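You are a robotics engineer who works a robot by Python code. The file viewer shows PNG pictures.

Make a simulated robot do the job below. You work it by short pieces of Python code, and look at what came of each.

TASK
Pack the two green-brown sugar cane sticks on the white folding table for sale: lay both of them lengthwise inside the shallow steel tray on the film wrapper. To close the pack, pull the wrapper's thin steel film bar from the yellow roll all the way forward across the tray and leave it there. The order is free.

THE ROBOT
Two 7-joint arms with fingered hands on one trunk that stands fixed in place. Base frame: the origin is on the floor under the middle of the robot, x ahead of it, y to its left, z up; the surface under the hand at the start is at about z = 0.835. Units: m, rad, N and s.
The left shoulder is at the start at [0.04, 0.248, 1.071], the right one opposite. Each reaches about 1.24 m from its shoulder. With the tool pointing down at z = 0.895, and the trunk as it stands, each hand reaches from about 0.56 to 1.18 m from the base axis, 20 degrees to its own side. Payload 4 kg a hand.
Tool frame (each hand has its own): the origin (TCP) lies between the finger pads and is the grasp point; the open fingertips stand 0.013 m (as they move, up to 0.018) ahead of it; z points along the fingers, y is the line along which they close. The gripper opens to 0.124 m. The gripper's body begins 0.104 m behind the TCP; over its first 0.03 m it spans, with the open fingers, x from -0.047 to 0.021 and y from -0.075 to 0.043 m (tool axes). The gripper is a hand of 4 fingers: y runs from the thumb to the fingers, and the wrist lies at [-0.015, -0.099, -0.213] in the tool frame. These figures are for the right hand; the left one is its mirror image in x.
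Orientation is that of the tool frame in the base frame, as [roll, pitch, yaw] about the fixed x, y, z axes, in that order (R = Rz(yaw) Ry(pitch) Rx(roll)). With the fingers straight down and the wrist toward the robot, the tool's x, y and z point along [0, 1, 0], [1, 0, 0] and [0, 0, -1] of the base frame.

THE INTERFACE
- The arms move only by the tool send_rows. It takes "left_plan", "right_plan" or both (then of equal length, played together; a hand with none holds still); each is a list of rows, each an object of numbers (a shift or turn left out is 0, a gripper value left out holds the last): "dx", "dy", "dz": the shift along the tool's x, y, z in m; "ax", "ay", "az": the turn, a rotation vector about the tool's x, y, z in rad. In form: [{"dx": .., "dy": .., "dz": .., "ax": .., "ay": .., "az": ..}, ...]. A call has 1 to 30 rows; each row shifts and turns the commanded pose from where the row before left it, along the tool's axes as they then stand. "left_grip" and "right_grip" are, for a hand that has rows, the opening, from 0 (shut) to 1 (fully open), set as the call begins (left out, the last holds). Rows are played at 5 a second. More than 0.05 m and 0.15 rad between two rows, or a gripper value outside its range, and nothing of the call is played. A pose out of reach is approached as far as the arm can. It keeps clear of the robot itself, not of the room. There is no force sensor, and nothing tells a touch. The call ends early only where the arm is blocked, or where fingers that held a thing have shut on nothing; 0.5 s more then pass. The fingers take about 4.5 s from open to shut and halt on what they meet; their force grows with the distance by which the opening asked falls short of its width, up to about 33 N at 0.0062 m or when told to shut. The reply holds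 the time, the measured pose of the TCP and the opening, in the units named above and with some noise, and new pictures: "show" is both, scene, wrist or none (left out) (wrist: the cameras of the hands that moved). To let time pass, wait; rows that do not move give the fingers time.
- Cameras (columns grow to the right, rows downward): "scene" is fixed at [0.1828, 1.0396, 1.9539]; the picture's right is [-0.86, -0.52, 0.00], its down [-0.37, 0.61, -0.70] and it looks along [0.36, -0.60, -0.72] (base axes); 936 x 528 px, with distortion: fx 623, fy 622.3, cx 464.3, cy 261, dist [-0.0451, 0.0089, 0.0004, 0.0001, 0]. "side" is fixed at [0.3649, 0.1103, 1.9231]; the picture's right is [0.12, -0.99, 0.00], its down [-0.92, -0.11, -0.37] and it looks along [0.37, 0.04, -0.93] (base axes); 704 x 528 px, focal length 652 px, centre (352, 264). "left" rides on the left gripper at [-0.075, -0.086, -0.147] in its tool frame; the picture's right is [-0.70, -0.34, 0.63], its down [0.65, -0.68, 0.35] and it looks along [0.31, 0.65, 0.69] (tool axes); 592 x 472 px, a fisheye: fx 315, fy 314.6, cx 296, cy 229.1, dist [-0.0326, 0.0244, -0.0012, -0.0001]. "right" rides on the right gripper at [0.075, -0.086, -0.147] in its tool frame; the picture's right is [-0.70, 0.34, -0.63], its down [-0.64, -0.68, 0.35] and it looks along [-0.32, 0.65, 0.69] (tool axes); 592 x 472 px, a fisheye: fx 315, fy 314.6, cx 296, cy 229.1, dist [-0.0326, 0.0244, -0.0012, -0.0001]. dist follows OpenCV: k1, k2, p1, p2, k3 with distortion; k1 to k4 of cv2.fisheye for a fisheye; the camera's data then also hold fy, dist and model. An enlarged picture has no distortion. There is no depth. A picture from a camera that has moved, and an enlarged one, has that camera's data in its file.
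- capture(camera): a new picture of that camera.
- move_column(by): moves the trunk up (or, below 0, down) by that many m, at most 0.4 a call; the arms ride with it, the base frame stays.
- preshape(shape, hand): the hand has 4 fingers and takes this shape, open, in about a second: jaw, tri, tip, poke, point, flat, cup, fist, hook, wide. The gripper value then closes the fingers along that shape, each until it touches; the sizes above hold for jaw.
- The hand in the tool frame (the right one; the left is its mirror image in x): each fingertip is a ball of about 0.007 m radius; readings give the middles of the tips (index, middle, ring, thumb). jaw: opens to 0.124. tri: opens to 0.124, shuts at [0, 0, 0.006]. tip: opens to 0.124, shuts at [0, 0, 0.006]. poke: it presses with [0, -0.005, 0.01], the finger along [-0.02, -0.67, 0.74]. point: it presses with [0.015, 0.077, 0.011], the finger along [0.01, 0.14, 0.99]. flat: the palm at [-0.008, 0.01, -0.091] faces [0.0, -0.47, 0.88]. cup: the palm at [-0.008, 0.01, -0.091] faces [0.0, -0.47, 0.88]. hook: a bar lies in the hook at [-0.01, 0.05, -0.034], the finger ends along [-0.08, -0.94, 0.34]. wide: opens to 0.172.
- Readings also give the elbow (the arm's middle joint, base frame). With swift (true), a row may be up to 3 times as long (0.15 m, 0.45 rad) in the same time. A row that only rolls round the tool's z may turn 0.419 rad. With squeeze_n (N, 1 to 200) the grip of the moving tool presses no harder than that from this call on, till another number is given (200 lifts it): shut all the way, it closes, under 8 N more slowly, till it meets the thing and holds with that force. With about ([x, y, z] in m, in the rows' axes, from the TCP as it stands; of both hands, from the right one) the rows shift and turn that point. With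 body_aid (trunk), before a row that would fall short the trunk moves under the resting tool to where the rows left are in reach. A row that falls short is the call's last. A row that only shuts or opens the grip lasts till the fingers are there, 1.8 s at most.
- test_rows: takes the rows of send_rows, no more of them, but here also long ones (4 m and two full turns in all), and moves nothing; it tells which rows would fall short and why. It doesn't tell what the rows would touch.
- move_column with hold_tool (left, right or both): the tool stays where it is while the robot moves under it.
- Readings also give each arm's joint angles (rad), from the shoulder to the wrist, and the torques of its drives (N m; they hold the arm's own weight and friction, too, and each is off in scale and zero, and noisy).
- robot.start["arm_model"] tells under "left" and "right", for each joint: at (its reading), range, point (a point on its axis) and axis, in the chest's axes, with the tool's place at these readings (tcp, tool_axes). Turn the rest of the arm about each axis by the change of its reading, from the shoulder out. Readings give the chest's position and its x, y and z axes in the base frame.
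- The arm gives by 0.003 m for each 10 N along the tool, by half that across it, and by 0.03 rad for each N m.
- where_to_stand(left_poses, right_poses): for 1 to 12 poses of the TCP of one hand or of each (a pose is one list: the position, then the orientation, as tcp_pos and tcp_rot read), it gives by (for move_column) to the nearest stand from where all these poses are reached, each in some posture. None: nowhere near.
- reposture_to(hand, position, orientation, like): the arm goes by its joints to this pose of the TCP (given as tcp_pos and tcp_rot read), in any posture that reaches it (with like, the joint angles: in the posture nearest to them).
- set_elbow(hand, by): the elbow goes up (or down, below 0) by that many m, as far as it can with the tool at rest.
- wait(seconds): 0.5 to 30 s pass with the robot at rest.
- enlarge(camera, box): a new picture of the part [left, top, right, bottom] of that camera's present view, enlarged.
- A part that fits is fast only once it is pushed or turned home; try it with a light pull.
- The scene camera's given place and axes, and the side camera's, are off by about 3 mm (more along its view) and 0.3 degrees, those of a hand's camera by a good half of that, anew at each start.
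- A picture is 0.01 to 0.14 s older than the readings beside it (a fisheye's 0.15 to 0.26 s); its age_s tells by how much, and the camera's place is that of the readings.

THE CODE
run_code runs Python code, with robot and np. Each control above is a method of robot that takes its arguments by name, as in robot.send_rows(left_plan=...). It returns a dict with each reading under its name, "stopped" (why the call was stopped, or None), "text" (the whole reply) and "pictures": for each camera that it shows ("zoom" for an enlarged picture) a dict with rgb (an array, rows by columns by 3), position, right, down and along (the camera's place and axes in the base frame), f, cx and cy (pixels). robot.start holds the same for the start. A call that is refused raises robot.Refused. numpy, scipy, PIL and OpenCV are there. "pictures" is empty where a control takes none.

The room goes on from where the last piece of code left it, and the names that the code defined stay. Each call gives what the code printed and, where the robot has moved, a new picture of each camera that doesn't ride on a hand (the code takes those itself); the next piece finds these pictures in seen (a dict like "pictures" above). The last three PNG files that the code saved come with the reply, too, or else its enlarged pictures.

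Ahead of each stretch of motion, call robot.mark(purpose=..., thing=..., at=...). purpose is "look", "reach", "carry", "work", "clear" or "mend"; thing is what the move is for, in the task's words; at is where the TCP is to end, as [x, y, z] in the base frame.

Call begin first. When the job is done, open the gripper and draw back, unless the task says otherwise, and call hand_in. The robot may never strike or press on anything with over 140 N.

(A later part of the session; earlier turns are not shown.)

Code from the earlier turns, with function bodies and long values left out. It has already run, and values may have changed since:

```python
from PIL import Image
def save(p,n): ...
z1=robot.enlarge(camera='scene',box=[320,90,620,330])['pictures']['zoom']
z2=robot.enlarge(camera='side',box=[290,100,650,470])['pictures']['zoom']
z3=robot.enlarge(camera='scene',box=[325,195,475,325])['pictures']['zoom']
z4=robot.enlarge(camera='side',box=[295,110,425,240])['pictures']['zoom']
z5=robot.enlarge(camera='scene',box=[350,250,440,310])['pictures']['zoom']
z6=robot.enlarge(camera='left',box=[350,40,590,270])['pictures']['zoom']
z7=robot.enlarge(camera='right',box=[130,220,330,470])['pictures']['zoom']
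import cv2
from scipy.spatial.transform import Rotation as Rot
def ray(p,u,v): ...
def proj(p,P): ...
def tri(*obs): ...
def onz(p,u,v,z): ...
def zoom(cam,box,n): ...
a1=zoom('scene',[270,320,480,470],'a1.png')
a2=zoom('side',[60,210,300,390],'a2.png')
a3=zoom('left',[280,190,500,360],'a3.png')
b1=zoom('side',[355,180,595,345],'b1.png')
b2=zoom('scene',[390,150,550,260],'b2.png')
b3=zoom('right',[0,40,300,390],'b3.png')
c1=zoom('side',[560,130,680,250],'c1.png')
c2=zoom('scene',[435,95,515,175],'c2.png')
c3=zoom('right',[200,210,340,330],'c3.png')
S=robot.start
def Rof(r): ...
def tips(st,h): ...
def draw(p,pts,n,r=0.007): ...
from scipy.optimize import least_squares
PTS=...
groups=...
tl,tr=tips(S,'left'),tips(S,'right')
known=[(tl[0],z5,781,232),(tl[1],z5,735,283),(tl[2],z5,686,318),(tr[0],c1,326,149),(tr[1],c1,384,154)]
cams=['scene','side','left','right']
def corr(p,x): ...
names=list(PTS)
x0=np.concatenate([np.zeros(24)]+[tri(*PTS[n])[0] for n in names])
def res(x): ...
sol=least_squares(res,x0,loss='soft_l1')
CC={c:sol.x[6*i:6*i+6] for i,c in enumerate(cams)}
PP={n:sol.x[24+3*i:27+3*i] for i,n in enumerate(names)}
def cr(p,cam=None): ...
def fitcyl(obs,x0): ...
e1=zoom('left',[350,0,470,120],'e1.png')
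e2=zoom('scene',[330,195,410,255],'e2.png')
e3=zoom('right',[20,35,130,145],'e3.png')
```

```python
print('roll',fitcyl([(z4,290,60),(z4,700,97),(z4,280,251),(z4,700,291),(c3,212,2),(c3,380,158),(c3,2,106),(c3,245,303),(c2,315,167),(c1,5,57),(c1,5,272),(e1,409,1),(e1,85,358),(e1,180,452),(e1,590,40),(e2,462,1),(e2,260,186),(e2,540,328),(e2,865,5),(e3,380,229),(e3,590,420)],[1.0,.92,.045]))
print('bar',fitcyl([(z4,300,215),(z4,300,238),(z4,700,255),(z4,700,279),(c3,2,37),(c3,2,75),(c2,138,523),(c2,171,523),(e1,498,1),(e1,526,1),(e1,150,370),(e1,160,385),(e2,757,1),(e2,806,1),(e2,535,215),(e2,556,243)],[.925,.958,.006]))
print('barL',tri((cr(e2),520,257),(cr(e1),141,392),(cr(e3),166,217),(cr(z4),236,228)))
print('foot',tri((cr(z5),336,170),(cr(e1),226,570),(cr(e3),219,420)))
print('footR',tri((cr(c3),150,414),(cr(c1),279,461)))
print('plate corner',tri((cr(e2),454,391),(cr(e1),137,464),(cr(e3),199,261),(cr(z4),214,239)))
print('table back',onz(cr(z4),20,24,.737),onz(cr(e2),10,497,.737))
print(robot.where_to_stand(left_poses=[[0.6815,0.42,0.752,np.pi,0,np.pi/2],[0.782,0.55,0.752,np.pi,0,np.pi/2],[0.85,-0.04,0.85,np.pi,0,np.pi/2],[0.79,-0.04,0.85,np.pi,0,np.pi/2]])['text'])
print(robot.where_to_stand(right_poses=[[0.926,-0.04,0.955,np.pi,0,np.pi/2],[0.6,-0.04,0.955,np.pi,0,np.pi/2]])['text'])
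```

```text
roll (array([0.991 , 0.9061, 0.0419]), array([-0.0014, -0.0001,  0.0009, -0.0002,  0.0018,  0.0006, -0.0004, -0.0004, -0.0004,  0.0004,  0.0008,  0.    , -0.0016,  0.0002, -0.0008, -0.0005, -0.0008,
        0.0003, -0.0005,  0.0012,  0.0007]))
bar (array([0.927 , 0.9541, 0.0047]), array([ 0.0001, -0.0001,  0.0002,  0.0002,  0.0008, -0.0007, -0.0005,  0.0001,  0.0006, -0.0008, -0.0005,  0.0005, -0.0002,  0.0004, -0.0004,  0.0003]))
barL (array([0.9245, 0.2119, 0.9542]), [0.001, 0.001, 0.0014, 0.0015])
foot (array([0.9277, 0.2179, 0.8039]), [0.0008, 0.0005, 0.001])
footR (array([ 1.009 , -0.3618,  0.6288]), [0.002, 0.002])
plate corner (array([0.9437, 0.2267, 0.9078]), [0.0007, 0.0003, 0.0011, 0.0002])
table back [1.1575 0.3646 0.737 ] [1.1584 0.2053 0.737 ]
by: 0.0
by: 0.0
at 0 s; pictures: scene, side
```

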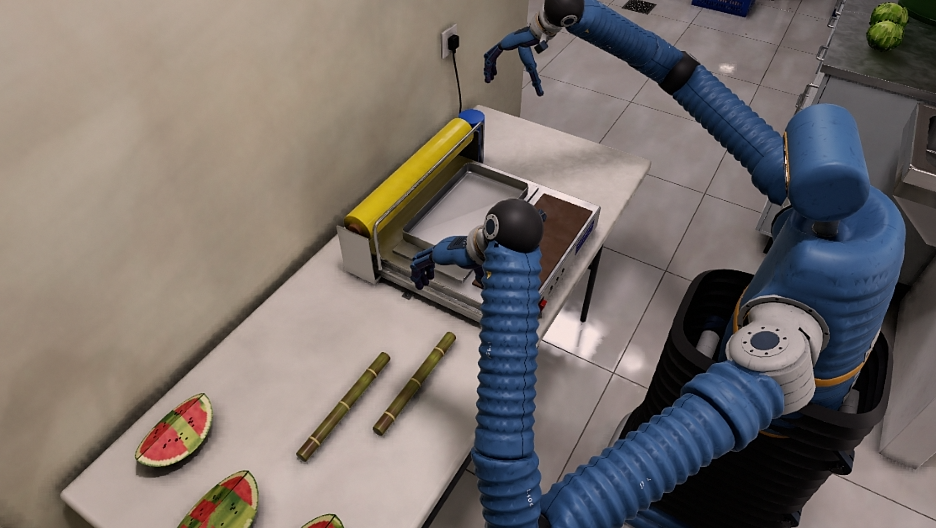

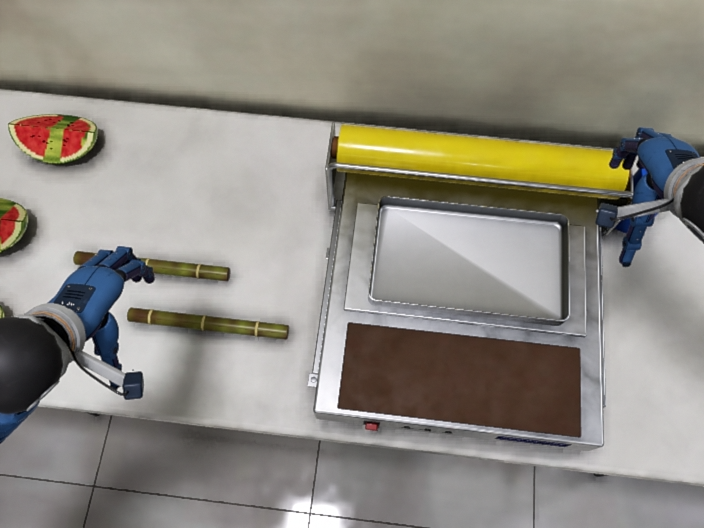

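```python
from scipy.spatial.transform import Slerp
from math import comb
ST=dict(S)
RD=Rof([np.pi,0,np.pi/2])
def pose(h): return np.array(ST[h+'_tcp_pos'],float),Rof(ST[h+'_tcp_rot'])
def to_rows(p0,R0,Ps,Rs):
    rows=[];p,R=p0,R0
    for q,Q in zip(Ps,Rs):
        d=R.T@(np.array(q)-p);a=Rot.from_matrix(R.T@Q).as_rotvec()
        rows.append(dict(zip(['dx','dy','dz','ax','ay','az'],map(float,np.r_[d,a]))));p,R=np.array(q),Q
    return rows
def rounded(pts,rad):
    pts=[np.array(p,float) for p in pts];out=[pts[0]]
    if np.isscalar(rad): rad=[rad]*(len(pts)-2)
    for i in range(1,len(pts)-1):
        a,b,c=pts[i-1:i+2];la,lc=np.linalg.norm(a-b),np.linalg.norm(c-b)
        ra=min(rad[i-1],la*(1 if i==1 else .5));rc=min(rad[i-1],lc*(1 if i==len(pts)-2 else .5))
        s,e=b+(a-b)/la*ra,b+(c-b)/lc*rc
        for t in np.linspace(0,1,25): out.append((1-t)**2*s+2*t*(1-t)*b+t*t*e)
    out.append(pts[-1]);return np.array(out)
def plan(h,way,R1=None,v=0.04,rad=0.06,ramp=3,rotfrac=1.0):
    p0,R0=pose(h);R1=R0 if R1 is None else R1
    C=rounded([p0]+list(way),rad);s=np.r_[0,np.cumsum(np.linalg.norm(np.diff(C,axis=0),axis=1))]
    ang=np.linalg.norm(Rot.from_matrix(R0.T@R1).as_rotvec())
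    for n in range(1,31):
        w=np.array([min(1,(i+.6)/ramp,(n-i-.4)/ramp) for i in range(n)]);w/=w.sum()
        if w.max()*s[-1]<=v and w.max()*ang/rotfrac<=.12: break
    u=np.cumsum(w);u[-1]=1
    Ps=np.stack([np.interp(u*s[-1],s,C[:,k]) for k in range(3)],1)
    Rs=Slerp([0,1],Rot.from_matrix([R0,R1]))(np.clip(u/rotfrac,0,1)).as_matrix()
    return to_rows(p0,R0,Ps,Rs),Ps
def send(h,rows,grip=None,**kw):
    a={h+'_plan':rows}
    if grip is not None:a[h+'_grip']=grip
    r=robot.send_rows(**a,**kw);ST.update(r)
    print('t',r['clock'],'stopped',r['stopped'],r[h+'_tcp_pos'],r[h+'_tcp_rot'],'w',r[h+'_grip_width'],'q',r[h+'_joint angles'],'tau',r[h+'_joint torques'],'elbow',r[h+'_elbow'])
    return r
p0,R0=pose('left')
W=[[.6815,.418,.85],[.6815,.418,.757],[.6815,.418,.93],[.846,-.043,.93],[.846,-.043,.857],[.83,-.043,.95],[.782,.549,.93],[.782,.549,.757],[.782,.549,.93],[.78,-.043,.93],[.78,-.043,.857],[.78,-.043,.98],[.66,.42,1.05]]
print(robot.test_rows(left_plan=to_rows(p0,R0,W,[RD]*len(W)))['text'])
p0,R0=pose('right')
W=[[.926,-.04,1.03],[.926,-.04,.955],[.6,-.04,.955],[.6,-.04,1.05]]
print(robot.test_rows(right_plan=to_rows(p0,R0,W,[RD]*len(W)))['text'])
```

```text
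every row is in reach
left fingertips at the last pose, as now bent (base frame): [[0.729, 0.41, 1.047], [0.728, 0.427, 1.047], [0.729, 0.444, 1.052], [0.591, 0.418, 1.051]]
every row is in reach
right fingertips at the last pose, as now bent (base frame): [[0.667, -0.032, 1.046], [0.667, -0.049, 1.046], [0.668, -0.066, 1.051], [0.529, -0.04, 1.05]]
at 0 s; pictures: scene, side
```

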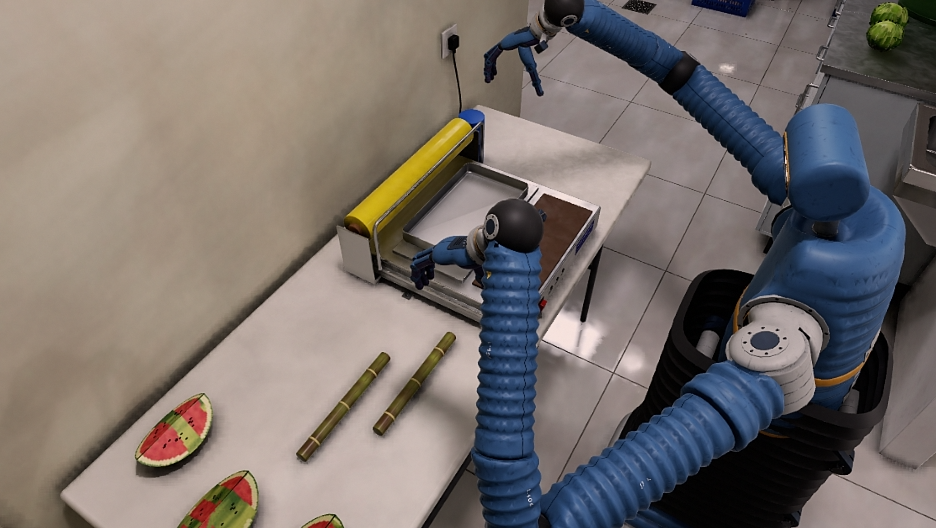

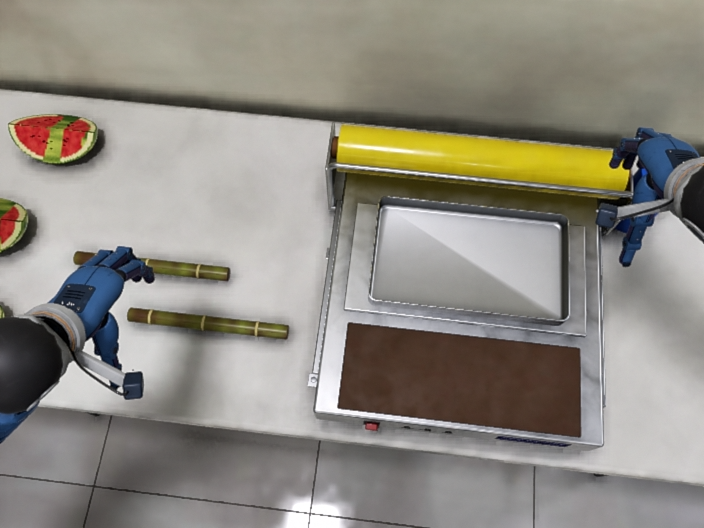

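```python
robot.mark(purpose='reach',thing='near sugar cane stick',at=[.6815,.418,.757])
rows,Ps=plan('left',[[.6815,.418,.90],[.6815,.418,.80]],RD,v=.042,rad=.09)
print(len(rows))
r=send('left',rows,grip=.52,show='wrist')
print(r['left_fingertips'],r['chest position'])
w1=r['pictures']['left'];save(w1,'w1.png')
f1=zoom('left',[170,130,470,430],'f1.png')
draw(f1,[PP['Am'],[.6815,.418,.751],[.6815,.48,.751],[.6815,.36,.751],[.6815,.30,.751]],'f1.png',r=.014)
```

```text
12
t 3.5 stopped None [0.6805, 0.4145, 0.8011] [-3.14, 0.001, 1.571] w 0.0643 q [0.798, 1.145, -0.579, 2.086, 0.902, -1.34, 0.726] tau [24.13, 24.39, 16.48, 4.75, -0.34, 0.47, 0.16] elbow [0.2095, 0.7126, 0.9074]
[[-0.0076, 0.0396, 0.0056], [0.0088, 0.0392, 0.005], [0.0246, 0.0401, -0.0006], [-0.0003, -0.04, 0.0057]] [0.0059, 0.0012, 1.0741]
at 4 s; pictures: scene, side, w1.png, f1.png
```

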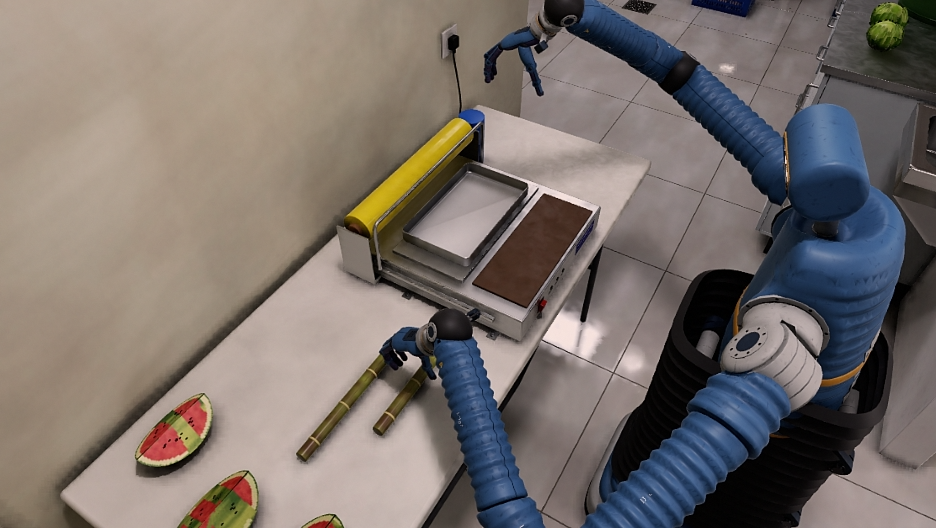

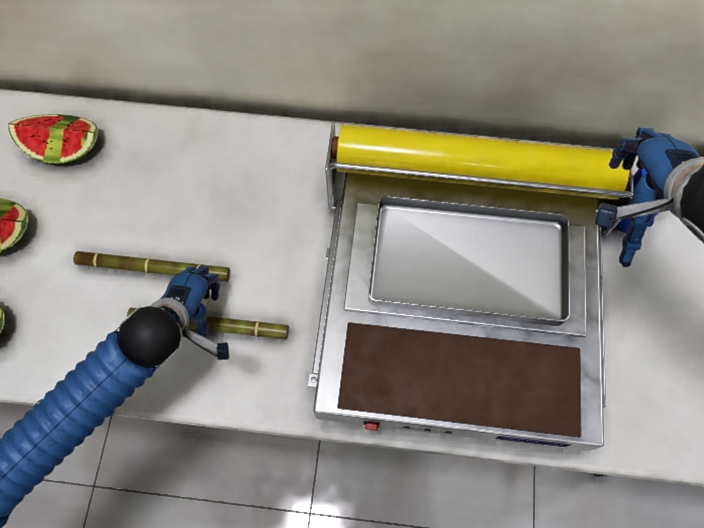

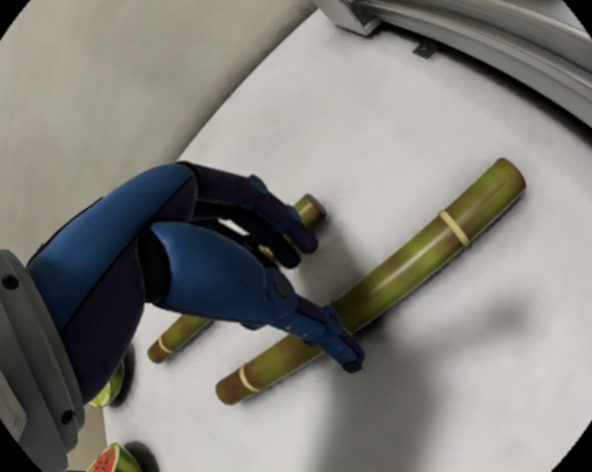

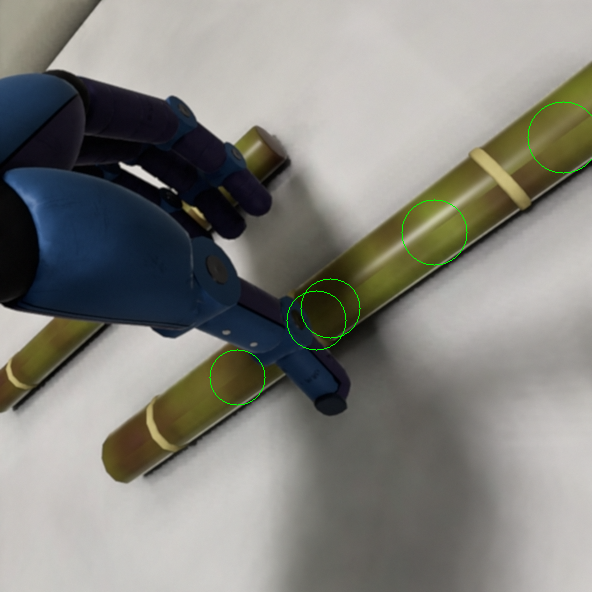

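```python
robot.mark(purpose='reach',thing='near sugar cane stick',at=[.682,.417,.7535])
rows,Ps=plan('left',[[.682,.417,.7535]],RD,v=.02,ramp=2)
r=send('left',rows)
r=send('left',[{'dz':0.}],grip=0,squeeze_n=25,show='wrist')
print(r['left_fingertips'])
save(r['pictures']['left'],'w1.png')
```

```text
t 4.7 stopped None [0.6813, 0.4177, 0.7539] [-3.14, 0.003, 1.571] w 0.0643 q [0.731, 1.14, -0.597, 2.061, 0.846, -1.269, 0.731] tau [23.91, 25.61, 16.56, 5.28, -0.45, 0.49, 0.18] elbow [0.1957, 0.7112, 0.8918]
t 7.0 stopped None [0.6813, 0.4174, 0.7543] [-3.14, 0.003, 1.569] w 0.0253 q [0.731, 1.14, -0.597, 2.061, 0.848, -1.267, 0.728] tau [22.7, 26.31, 16.16, 4.94, -0.34, 0.36, 0.19] elbow [0.1957, 0.7112, 0.8918]
[[-0.0072, 0.0193, 0.005], [0.0094, 0.0198, 0.0054], [0.0265, 0.021, 0.0003], [0.0003, -0.0188, 0.0066]]
at 7 s; pictures: scene, side, w1.png
```

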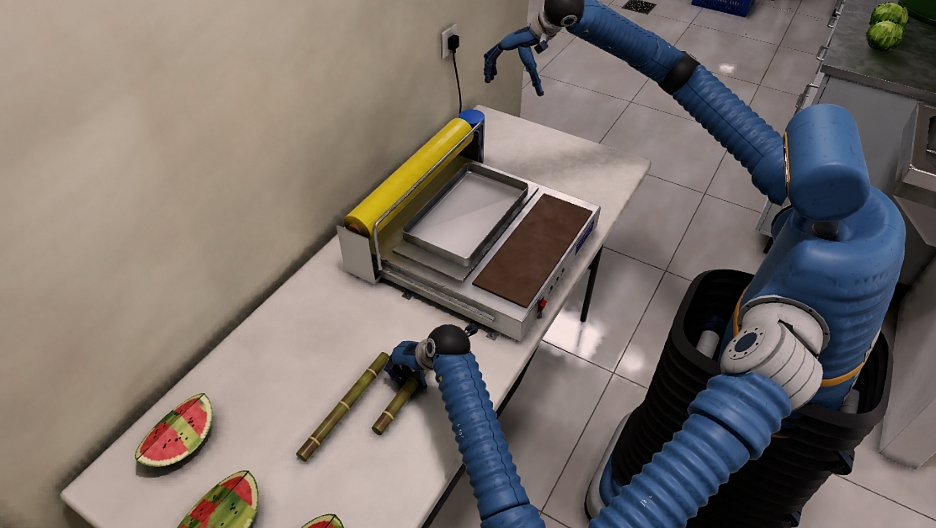

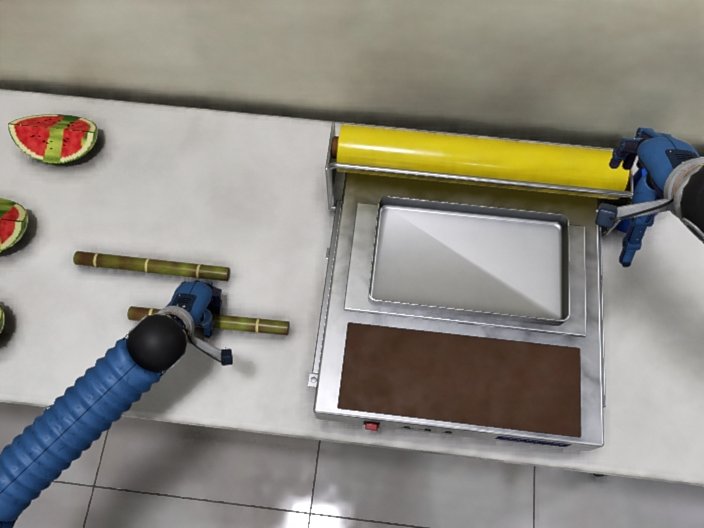

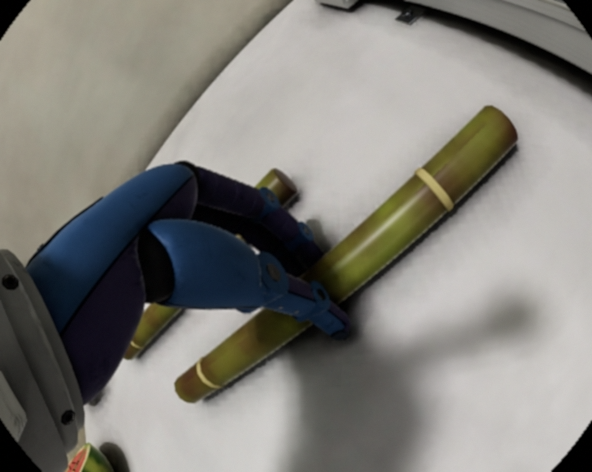

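```python
robot.mark(purpose='carry',thing='near sugar cane stick',at=[.846,-.044,.854])
wg=r['pictures']['left']
rows,Ps=plan('left',[[.6815,.4174,.93],[.70,.37,.93]],RD,v=.036,rad=.06)
r=send('left',rows,show='wrist')
print(r['left_fingertips'])
save(r['pictures']['left'],'w1.png')
```

```text
t 9.1 stopped None [0.7017, 0.3716, 0.9296] [-3.141, -0.009, 1.572] w 0.0244 q [1.066, 1.009, -0.586, 2.063, 0.969, -1.618, 0.716] tau [30.28, 18.02, 16.74, 3.5, -0.66, 0.7, 0.24] elbow [0.2952, 0.6783, 0.9179]
[[-0.0072, 0.0193, 0.005], [0.01, 0.0208, 0.0043], [0.0249, 0.0198, 0.0016], [0.0003, -0.0185, 0.0077]]
at 9 s; pictures: scene, side, w1.png
```

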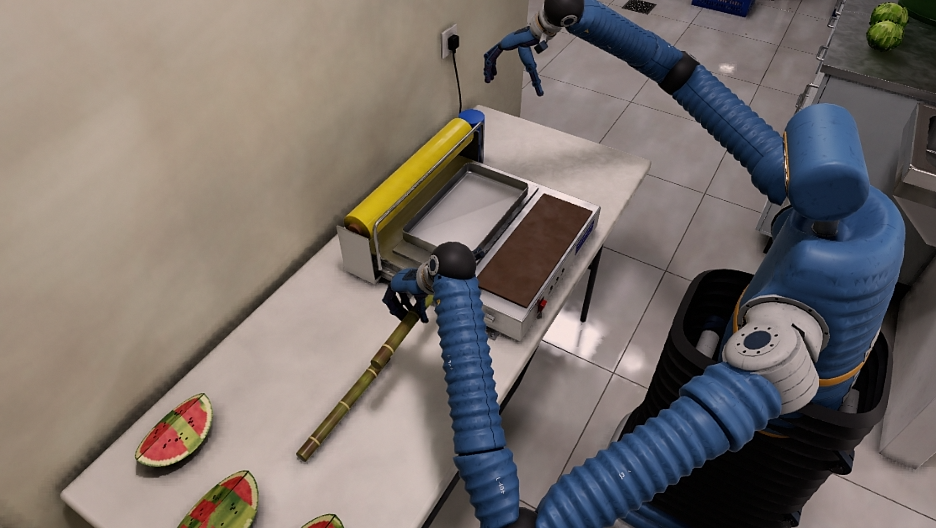

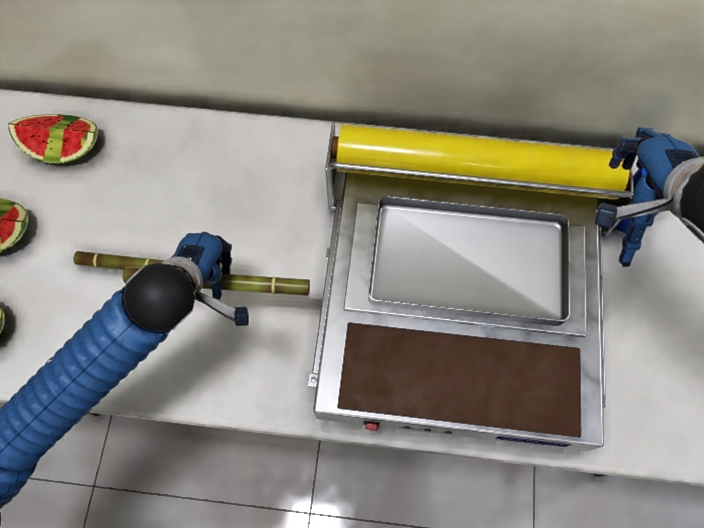

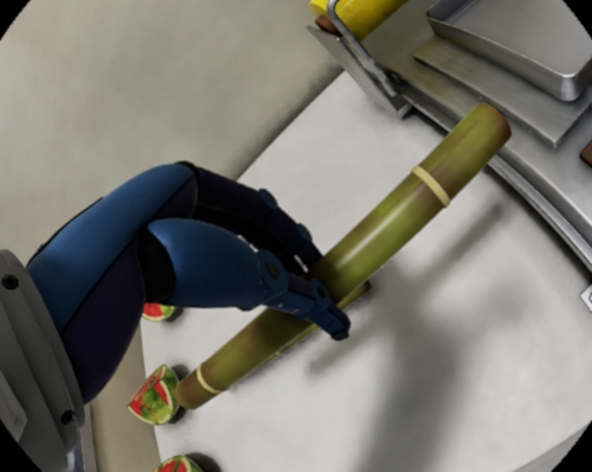

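```python
g1=zoom('side',[110,220,330,340],'g1.png');g1['cam']='side'
g2=zoom('left',[400,70,540,210],'g2.png');g2['cam']='left'
g3=zoom('scene',[350,300,450,380],'g3.png');g3['cam']='scene'
```

```text
at 9 s; pictures: g1.png, g2.png, g3.png
```

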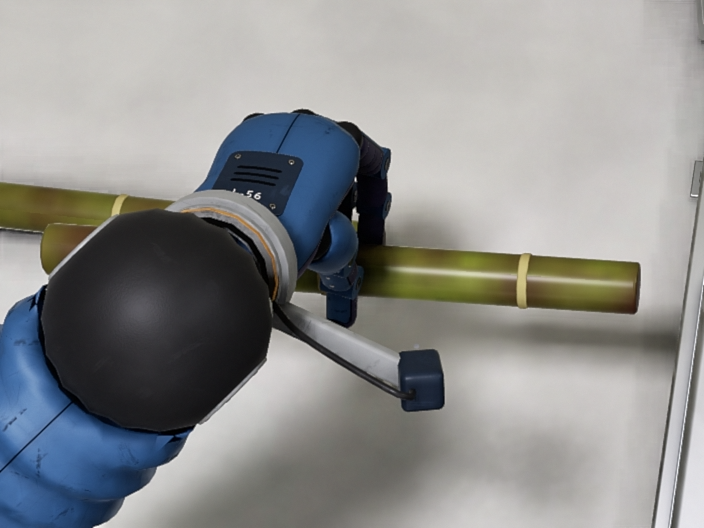

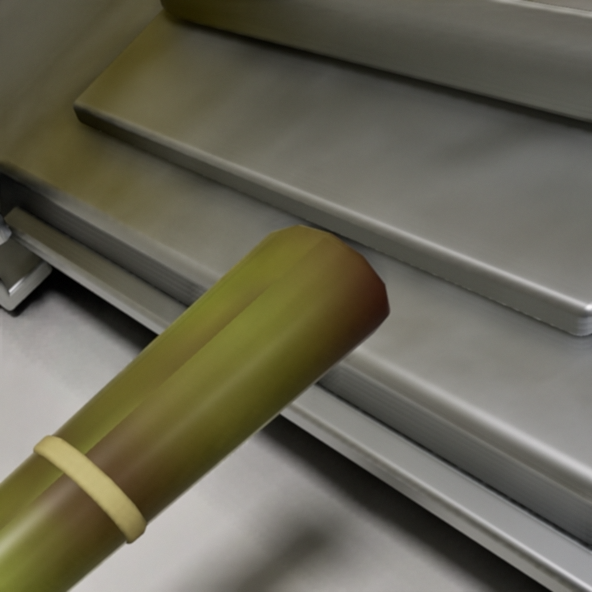

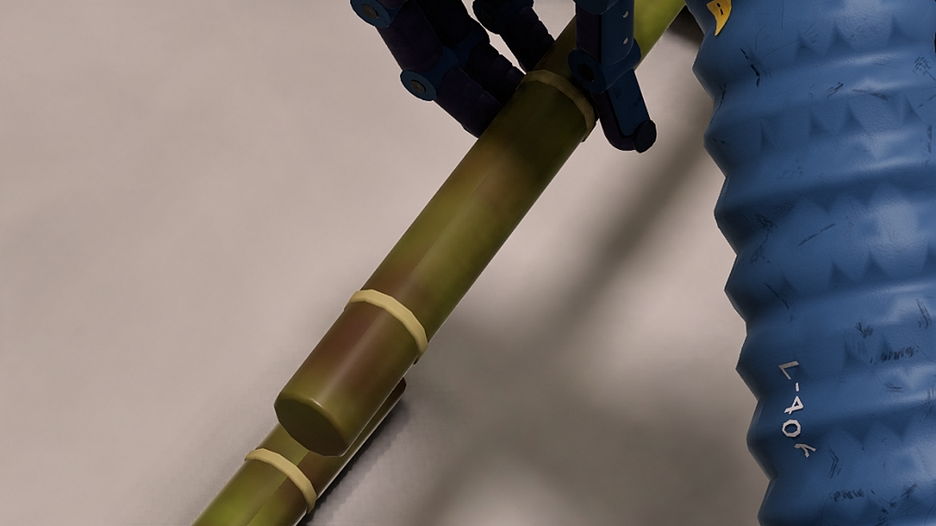

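```python
El,e_=tri((cr(g1),44,249),(cr(g3),311,426));print(El,e_)
Er,e_=tri((cr(g1),637,288),(cr(g2),338,273));print(Er,e_)
p,R=pose('left')
print(R.T@(El-p),R.T@(Er-p),np.linalg.norm(El-Er))
draw(cr(g3),tips(ST,'left'),'g3.png')
g4=zoom('left',[260,220,390,350],'g4.png');g4['cam']='left'
draw(cr(g4),tips(ST,'left'),'g4.png')
```

```text
[0.6968 0.5235 0.9312] [0.0005, 0.0005]
[0.7132 0.2235 0.9261] [0.0004, 0.0004]
[ 0.1519 -0.0047 -0.0002] [-0.1482  0.0113  0.0022] 0.30054905953120215
at 9 s; pictures: g3.png, g4.png
```

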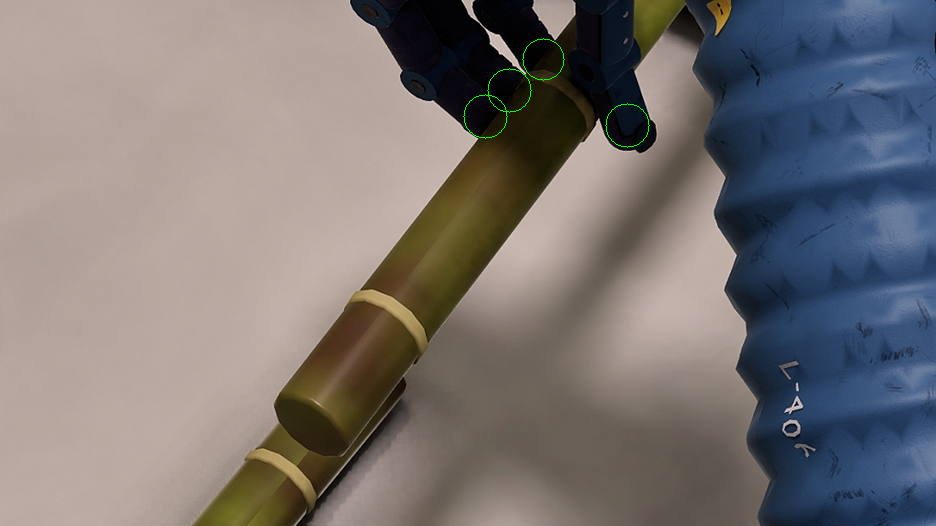

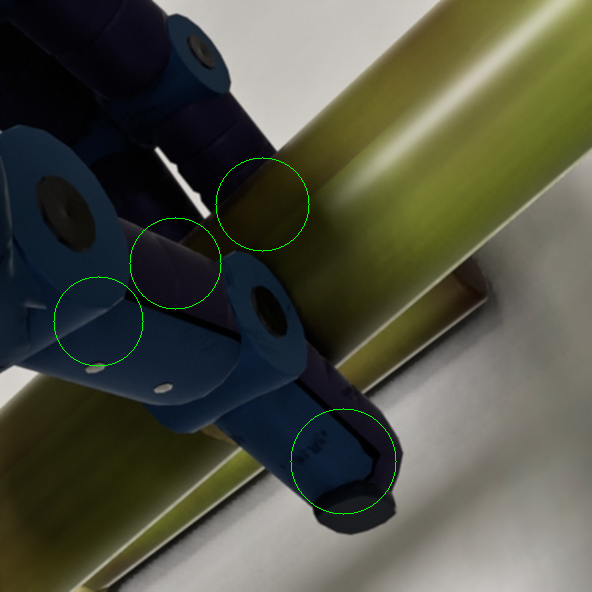

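```python
def place_pose(El,Er,c):
    p,R=pose('left');a,b=R.T@(El-p),R.T@(Er-p)
    d=RD@(a-b);d/=np.linalg.norm(d);ax=np.cross(d,[0,1,0])
    R1=Rot.from_rotvec(ax).as_matrix()@RD
    return np.array(c)-R1@((a+b)/2),R1
pt,R1=place_pose(El,Er,[.848,-.0412,.893]);print(pt)
rows,Ps=plan('left',[[pt[0],pt[1],.93],pt],R1,v=.04,rad=.035,rotfrac=.8)
r=send('left',rows,show='wrist')
save(r['pictures']['left'],'w1.png')
g1=zoom('side',[355,180,595,345],'g1.png');g1['cam']='side'
g3=zoom('scene',[390,150,550,260],'g3.png');g3['cam']='scene'
```

```text
[ 0.8446 -0.0429  0.894 ]
t 13.3 stopped None [0.8442, -0.0434, 0.8962] [3.135, 0.011, 1.525] w 0.0253 q [1.339, 0.262, -0.96, 1.602, 0.607, -1.676, 0.909] tau [46.17, -0.85, 16.27, 7.52, -0.67, 0.53, 0.18] elbow [0.5238, 0.3549, 0.9025]
at 13 s; pictures: scene, side, w1.png, g1.png, g3.png
```

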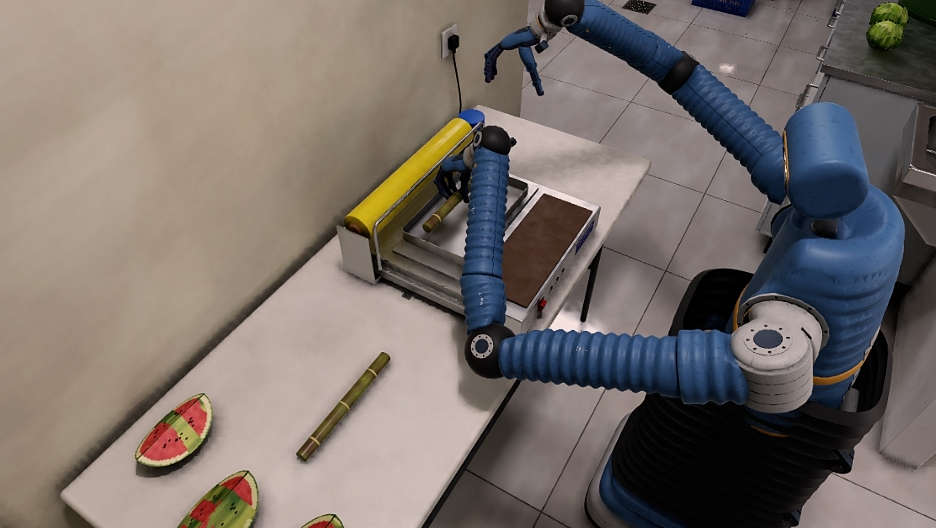

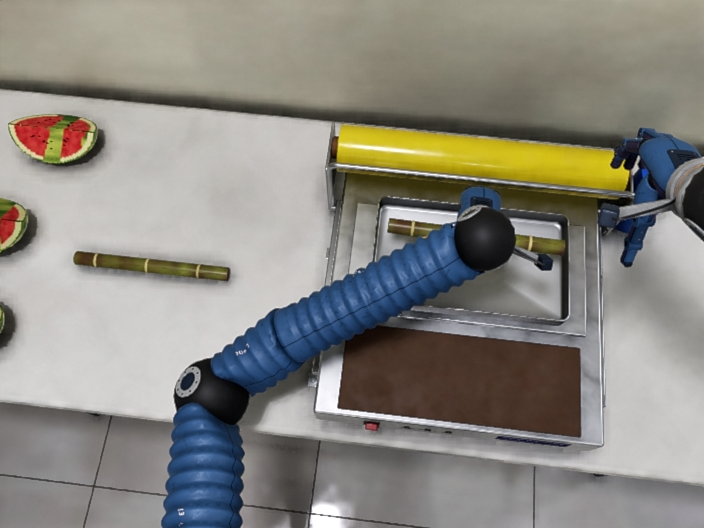

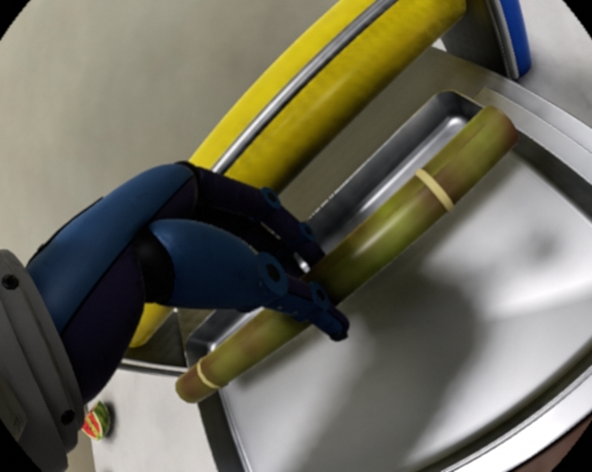

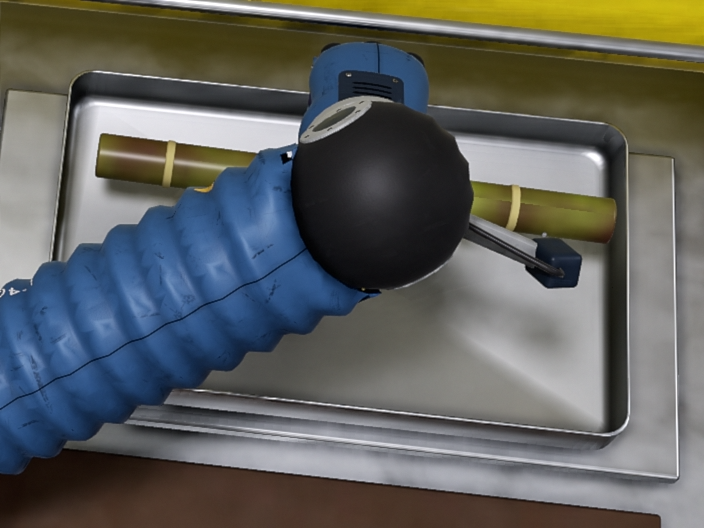

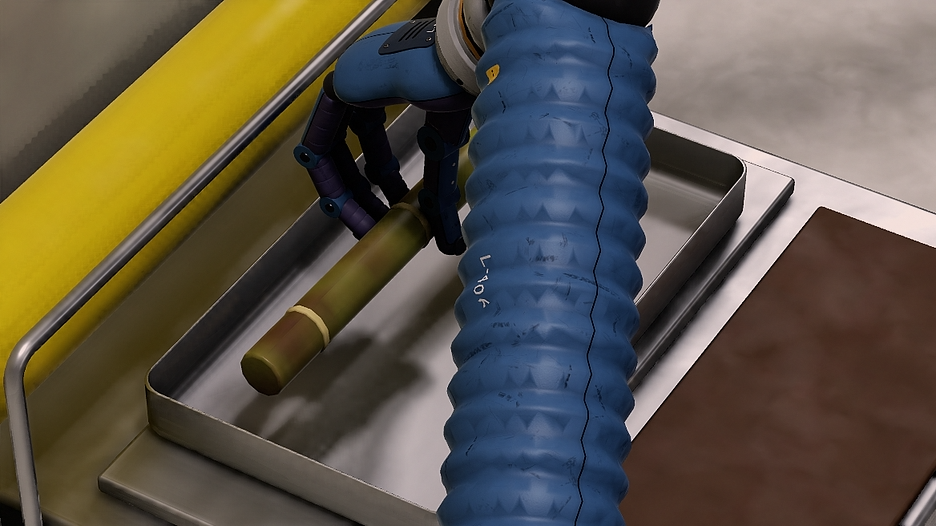

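```python
w=r['pictures']['left'];w['cam']='left'
El,e_=tri((cr(g1),99,155),(cr(g3),261,375),(cr(w),186,391));print(El,e_)
Er,e_=tri((cr(g1),613,221),(cr(w),501,124));print(Er,e_)
print('floor corner',tri((cr(b1),592,163),(cr(b2),465,112),(cr(w),457,128)))
print(r['chest position'],r['right_tcp_pos'])
```

```text
[0.8535 0.107  0.8942] [0.0014, 0.0014, 0.0017]
[ 0.849  -0.1958  0.8893] [0.0019, 0.0019]
floor corner (array([ 0.9082, -0.1969,  0.841 ]), [0.0016, 0.0008, 0.0016])
[0.0065, -0.0021, 1.0754] [0.7789, -0.1894, 1.1708]
at 13 s; pictures: none, as the robot has not moved
```

```python
robot.mark(purpose='carry',thing='near sugar cane stick',at=[.843,-.0415,.8532])
rows,Ps=plan('left',[[.843,-.0415,.8532]],Rof([np.pi,.006,1.535]),v=.014,ramp=2)
r=send('left',rows,show='wrist')
save(r['pictures']['left'],'w1.png')
g3=zoom('scene',[400,170,500,250],'g3.png');g3['cam']='scene'
```

```text
t 14.7 stopped None [0.8428, -0.041, 0.8548] [-3.134, 0.007, 1.531] w 0.0267 q [1.292, 0.271, -0.972, 1.6, 0.581, -1.651, 0.916] tau [41.7, -0.01, 13.69, 7.04, -0.38, 0.08, 0.13] elbow [0.5123, 0.3587, 0.881]
at 15 s; pictures: scene, side, w1.png, g3.png
```

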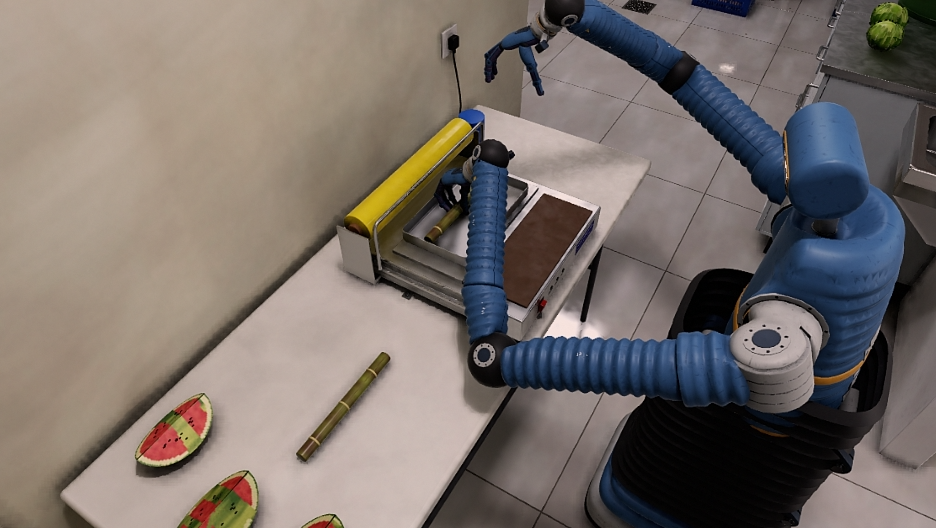

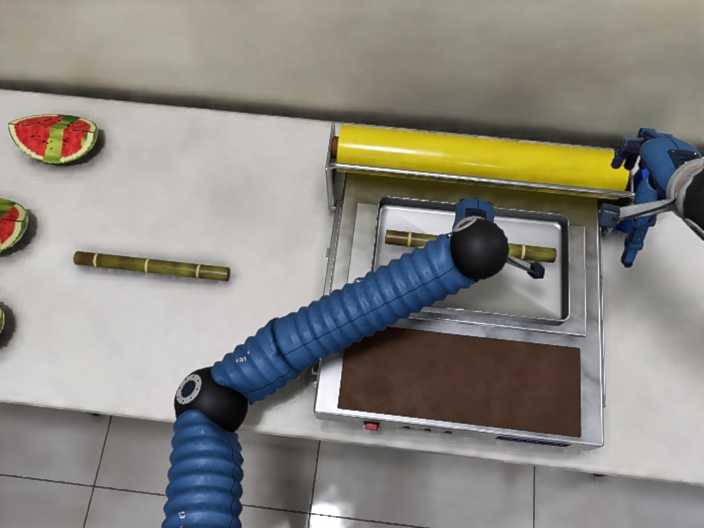

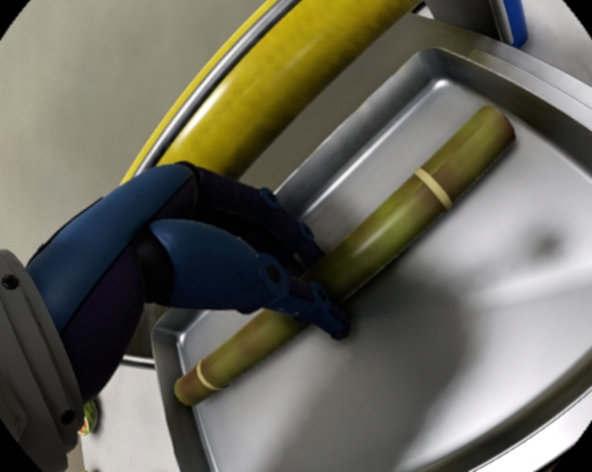

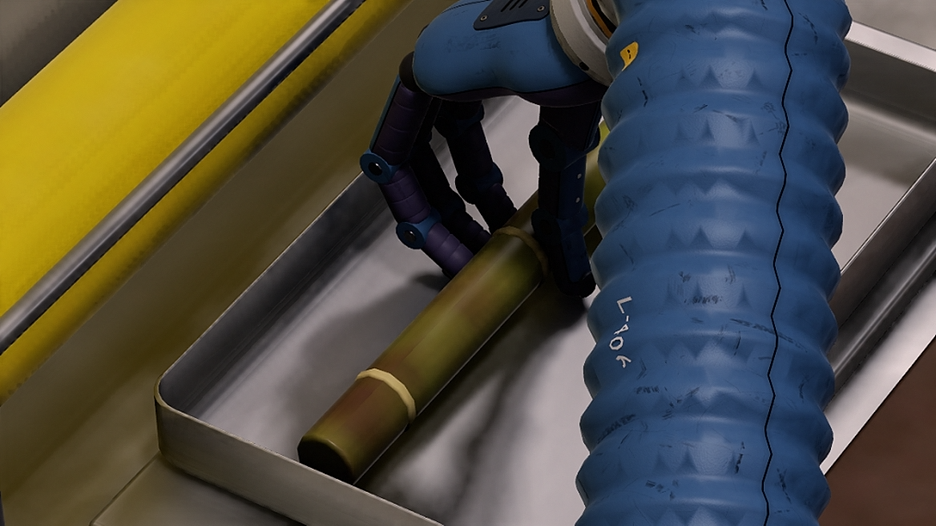

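```python
robot.mark(purpose='clear',thing='near sugar cane stick',at=[.841,-.041,.93])
r=send('left',[{'dz':0.}],grip=.41)
print(r['left_fingertips'])
assert r['left_grip_width']>.042
robot.mark(purpose='reach',thing='far sugar cane stick',at=[.781,.548,.754])
rows,Ps=plan('left',[[.841,-.041,.93],[.79,.15,.93],[.781,.548,.90],[.781,.548,.79]],RD,v=.045,rad=[.04,.08,.09])
print(len(rows))
r=send('left',rows,show='wrist')
f1=zoom('left',[170,100,520,430],'f1.png');f1['cam']='left'
draw(cr(f1),[PP['Bl'],PP['Br'],PP['Bg'],[.7818,.55,.751]],'f1.png',r=.014)
```

```text
t 17.8 stopped None [0.8445, -0.0403, 0.8543] [-3.135, 0.006, 1.532] w 0.0529 q [1.29, 0.269, -0.974, 1.599, 0.578, -1.649, 0.916] tau [42.46, -1.54, 13.83, 7.41, -0.29, 0.3, 0.22] elbow [0.5119, 0.3604, 0.8795]
[[-0.0082, 0.0323, 0.0051], [0.0095, 0.0324, 0.0048], [0.0261, 0.0333, 0.0], [-0.0002, -0.0359, 0.0062]]
20
t 22.9 stopped None [0.7832, 0.5445, 0.7901] [3.139, 0.005, 1.564] w 0.0502 q [0.874, 1.107, -0.576, 1.709, 1.012, -1.204, 0.394] tau [28.27, 25.38, 17.39, 5.67, -0.2, 0.52, 0.22] elbow [0.2308, 0.7024, 0.9029]
at 23 s; pictures: scene, side, f1.png
```

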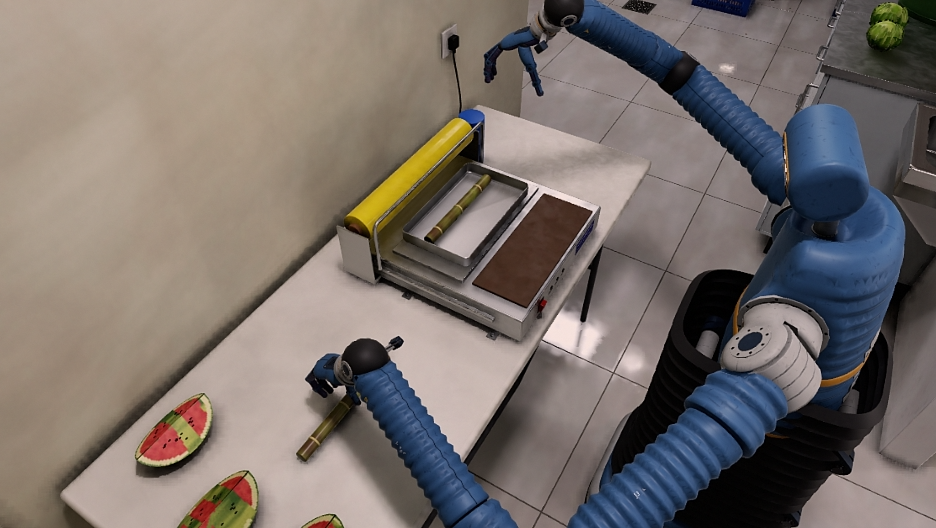

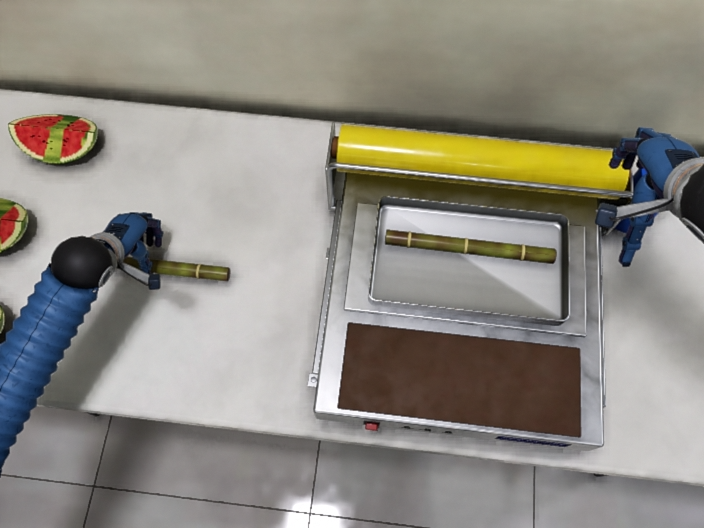

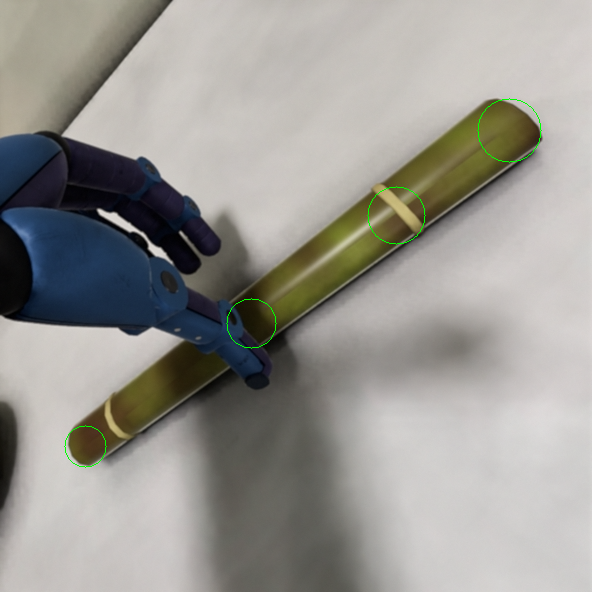

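```python
robot.mark(purpose='reach',thing='far sugar cane stick',at=[.7805,.548,.754])
rows,Ps=plan('left',[[.7805,.548,.7538]],Rof([np.pi,0,1.555]),v=.018,ramp=2)
r=send('left',rows)
r=send('left',[{'dz':0.}],grip=0,squeeze_n=25,show='wrist')
print(r['left_fingertips'])
assert .02<r['left_grip_width']<.031
robot.mark(purpose='carry',thing='far sugar cane stick',at=[.778,-.043,.854])
rows,Ps=plan('left',[[.7805,.548,.93],[.78,.40,.93]],Rof([np.pi,0,1.54]),v=.04,rad=.10)
r=send('left',rows,show='wrist')
w=r['pictures']['left'];w['cam']='left';save(w,'w1.png')
g1=zoom('side',[100,170,320,290],'g1.png');g1['cam']='side'
g3=zoom('scene',[310,260,450,380],'g3.png');g3['cam']='scene'
```

```text
t 24.1 stopped None [0.7787, 0.5482, 0.7529] [-3.14, 0.0, 1.565] w 0.0504 q [0.826, 1.105, -0.583, 1.7, 0.99, -1.155, 0.398] tau [26.39, 26.24, 16.08, 5.39, -0.09, 0.2, 0.11] elbow [0.2214, 0.7052, 0.8944]
t 25.8 stopped None [0.7785, 0.5478, 0.7535] [-3.14, -0.003, 1.557] w 0.0258 q [0.827, 1.107, -0.585, 1.7, 0.991, -1.155, 0.387] tau [26.31, 25.14, 16.05, 4.88, -0.35, 0.92, 0.17] elbow [0.2214, 0.7052, 0.8944]
[[-0.0085, 0.0204, 0.0055], [0.0091, 0.0199, 0.0054], [0.0251, 0.0197, 0.0003], [0.0012, -0.0199, 0.0082]]
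t 28.4 stopped None [0.7814, 0.4019, 0.9281] [-3.142, -0.003, 1.539] w 0.0246 q [1.138, 0.946, -0.632, 1.845, 0.965, -1.541, 0.557] tau [33.75, 15.77, 17.21, 4.78, -0.36, 0.84, 0.2] elbow [0.3249, 0.6591, 0.9186]
at 28 s; pictures: scene, side, w1.png, g1.png, g3.png
```

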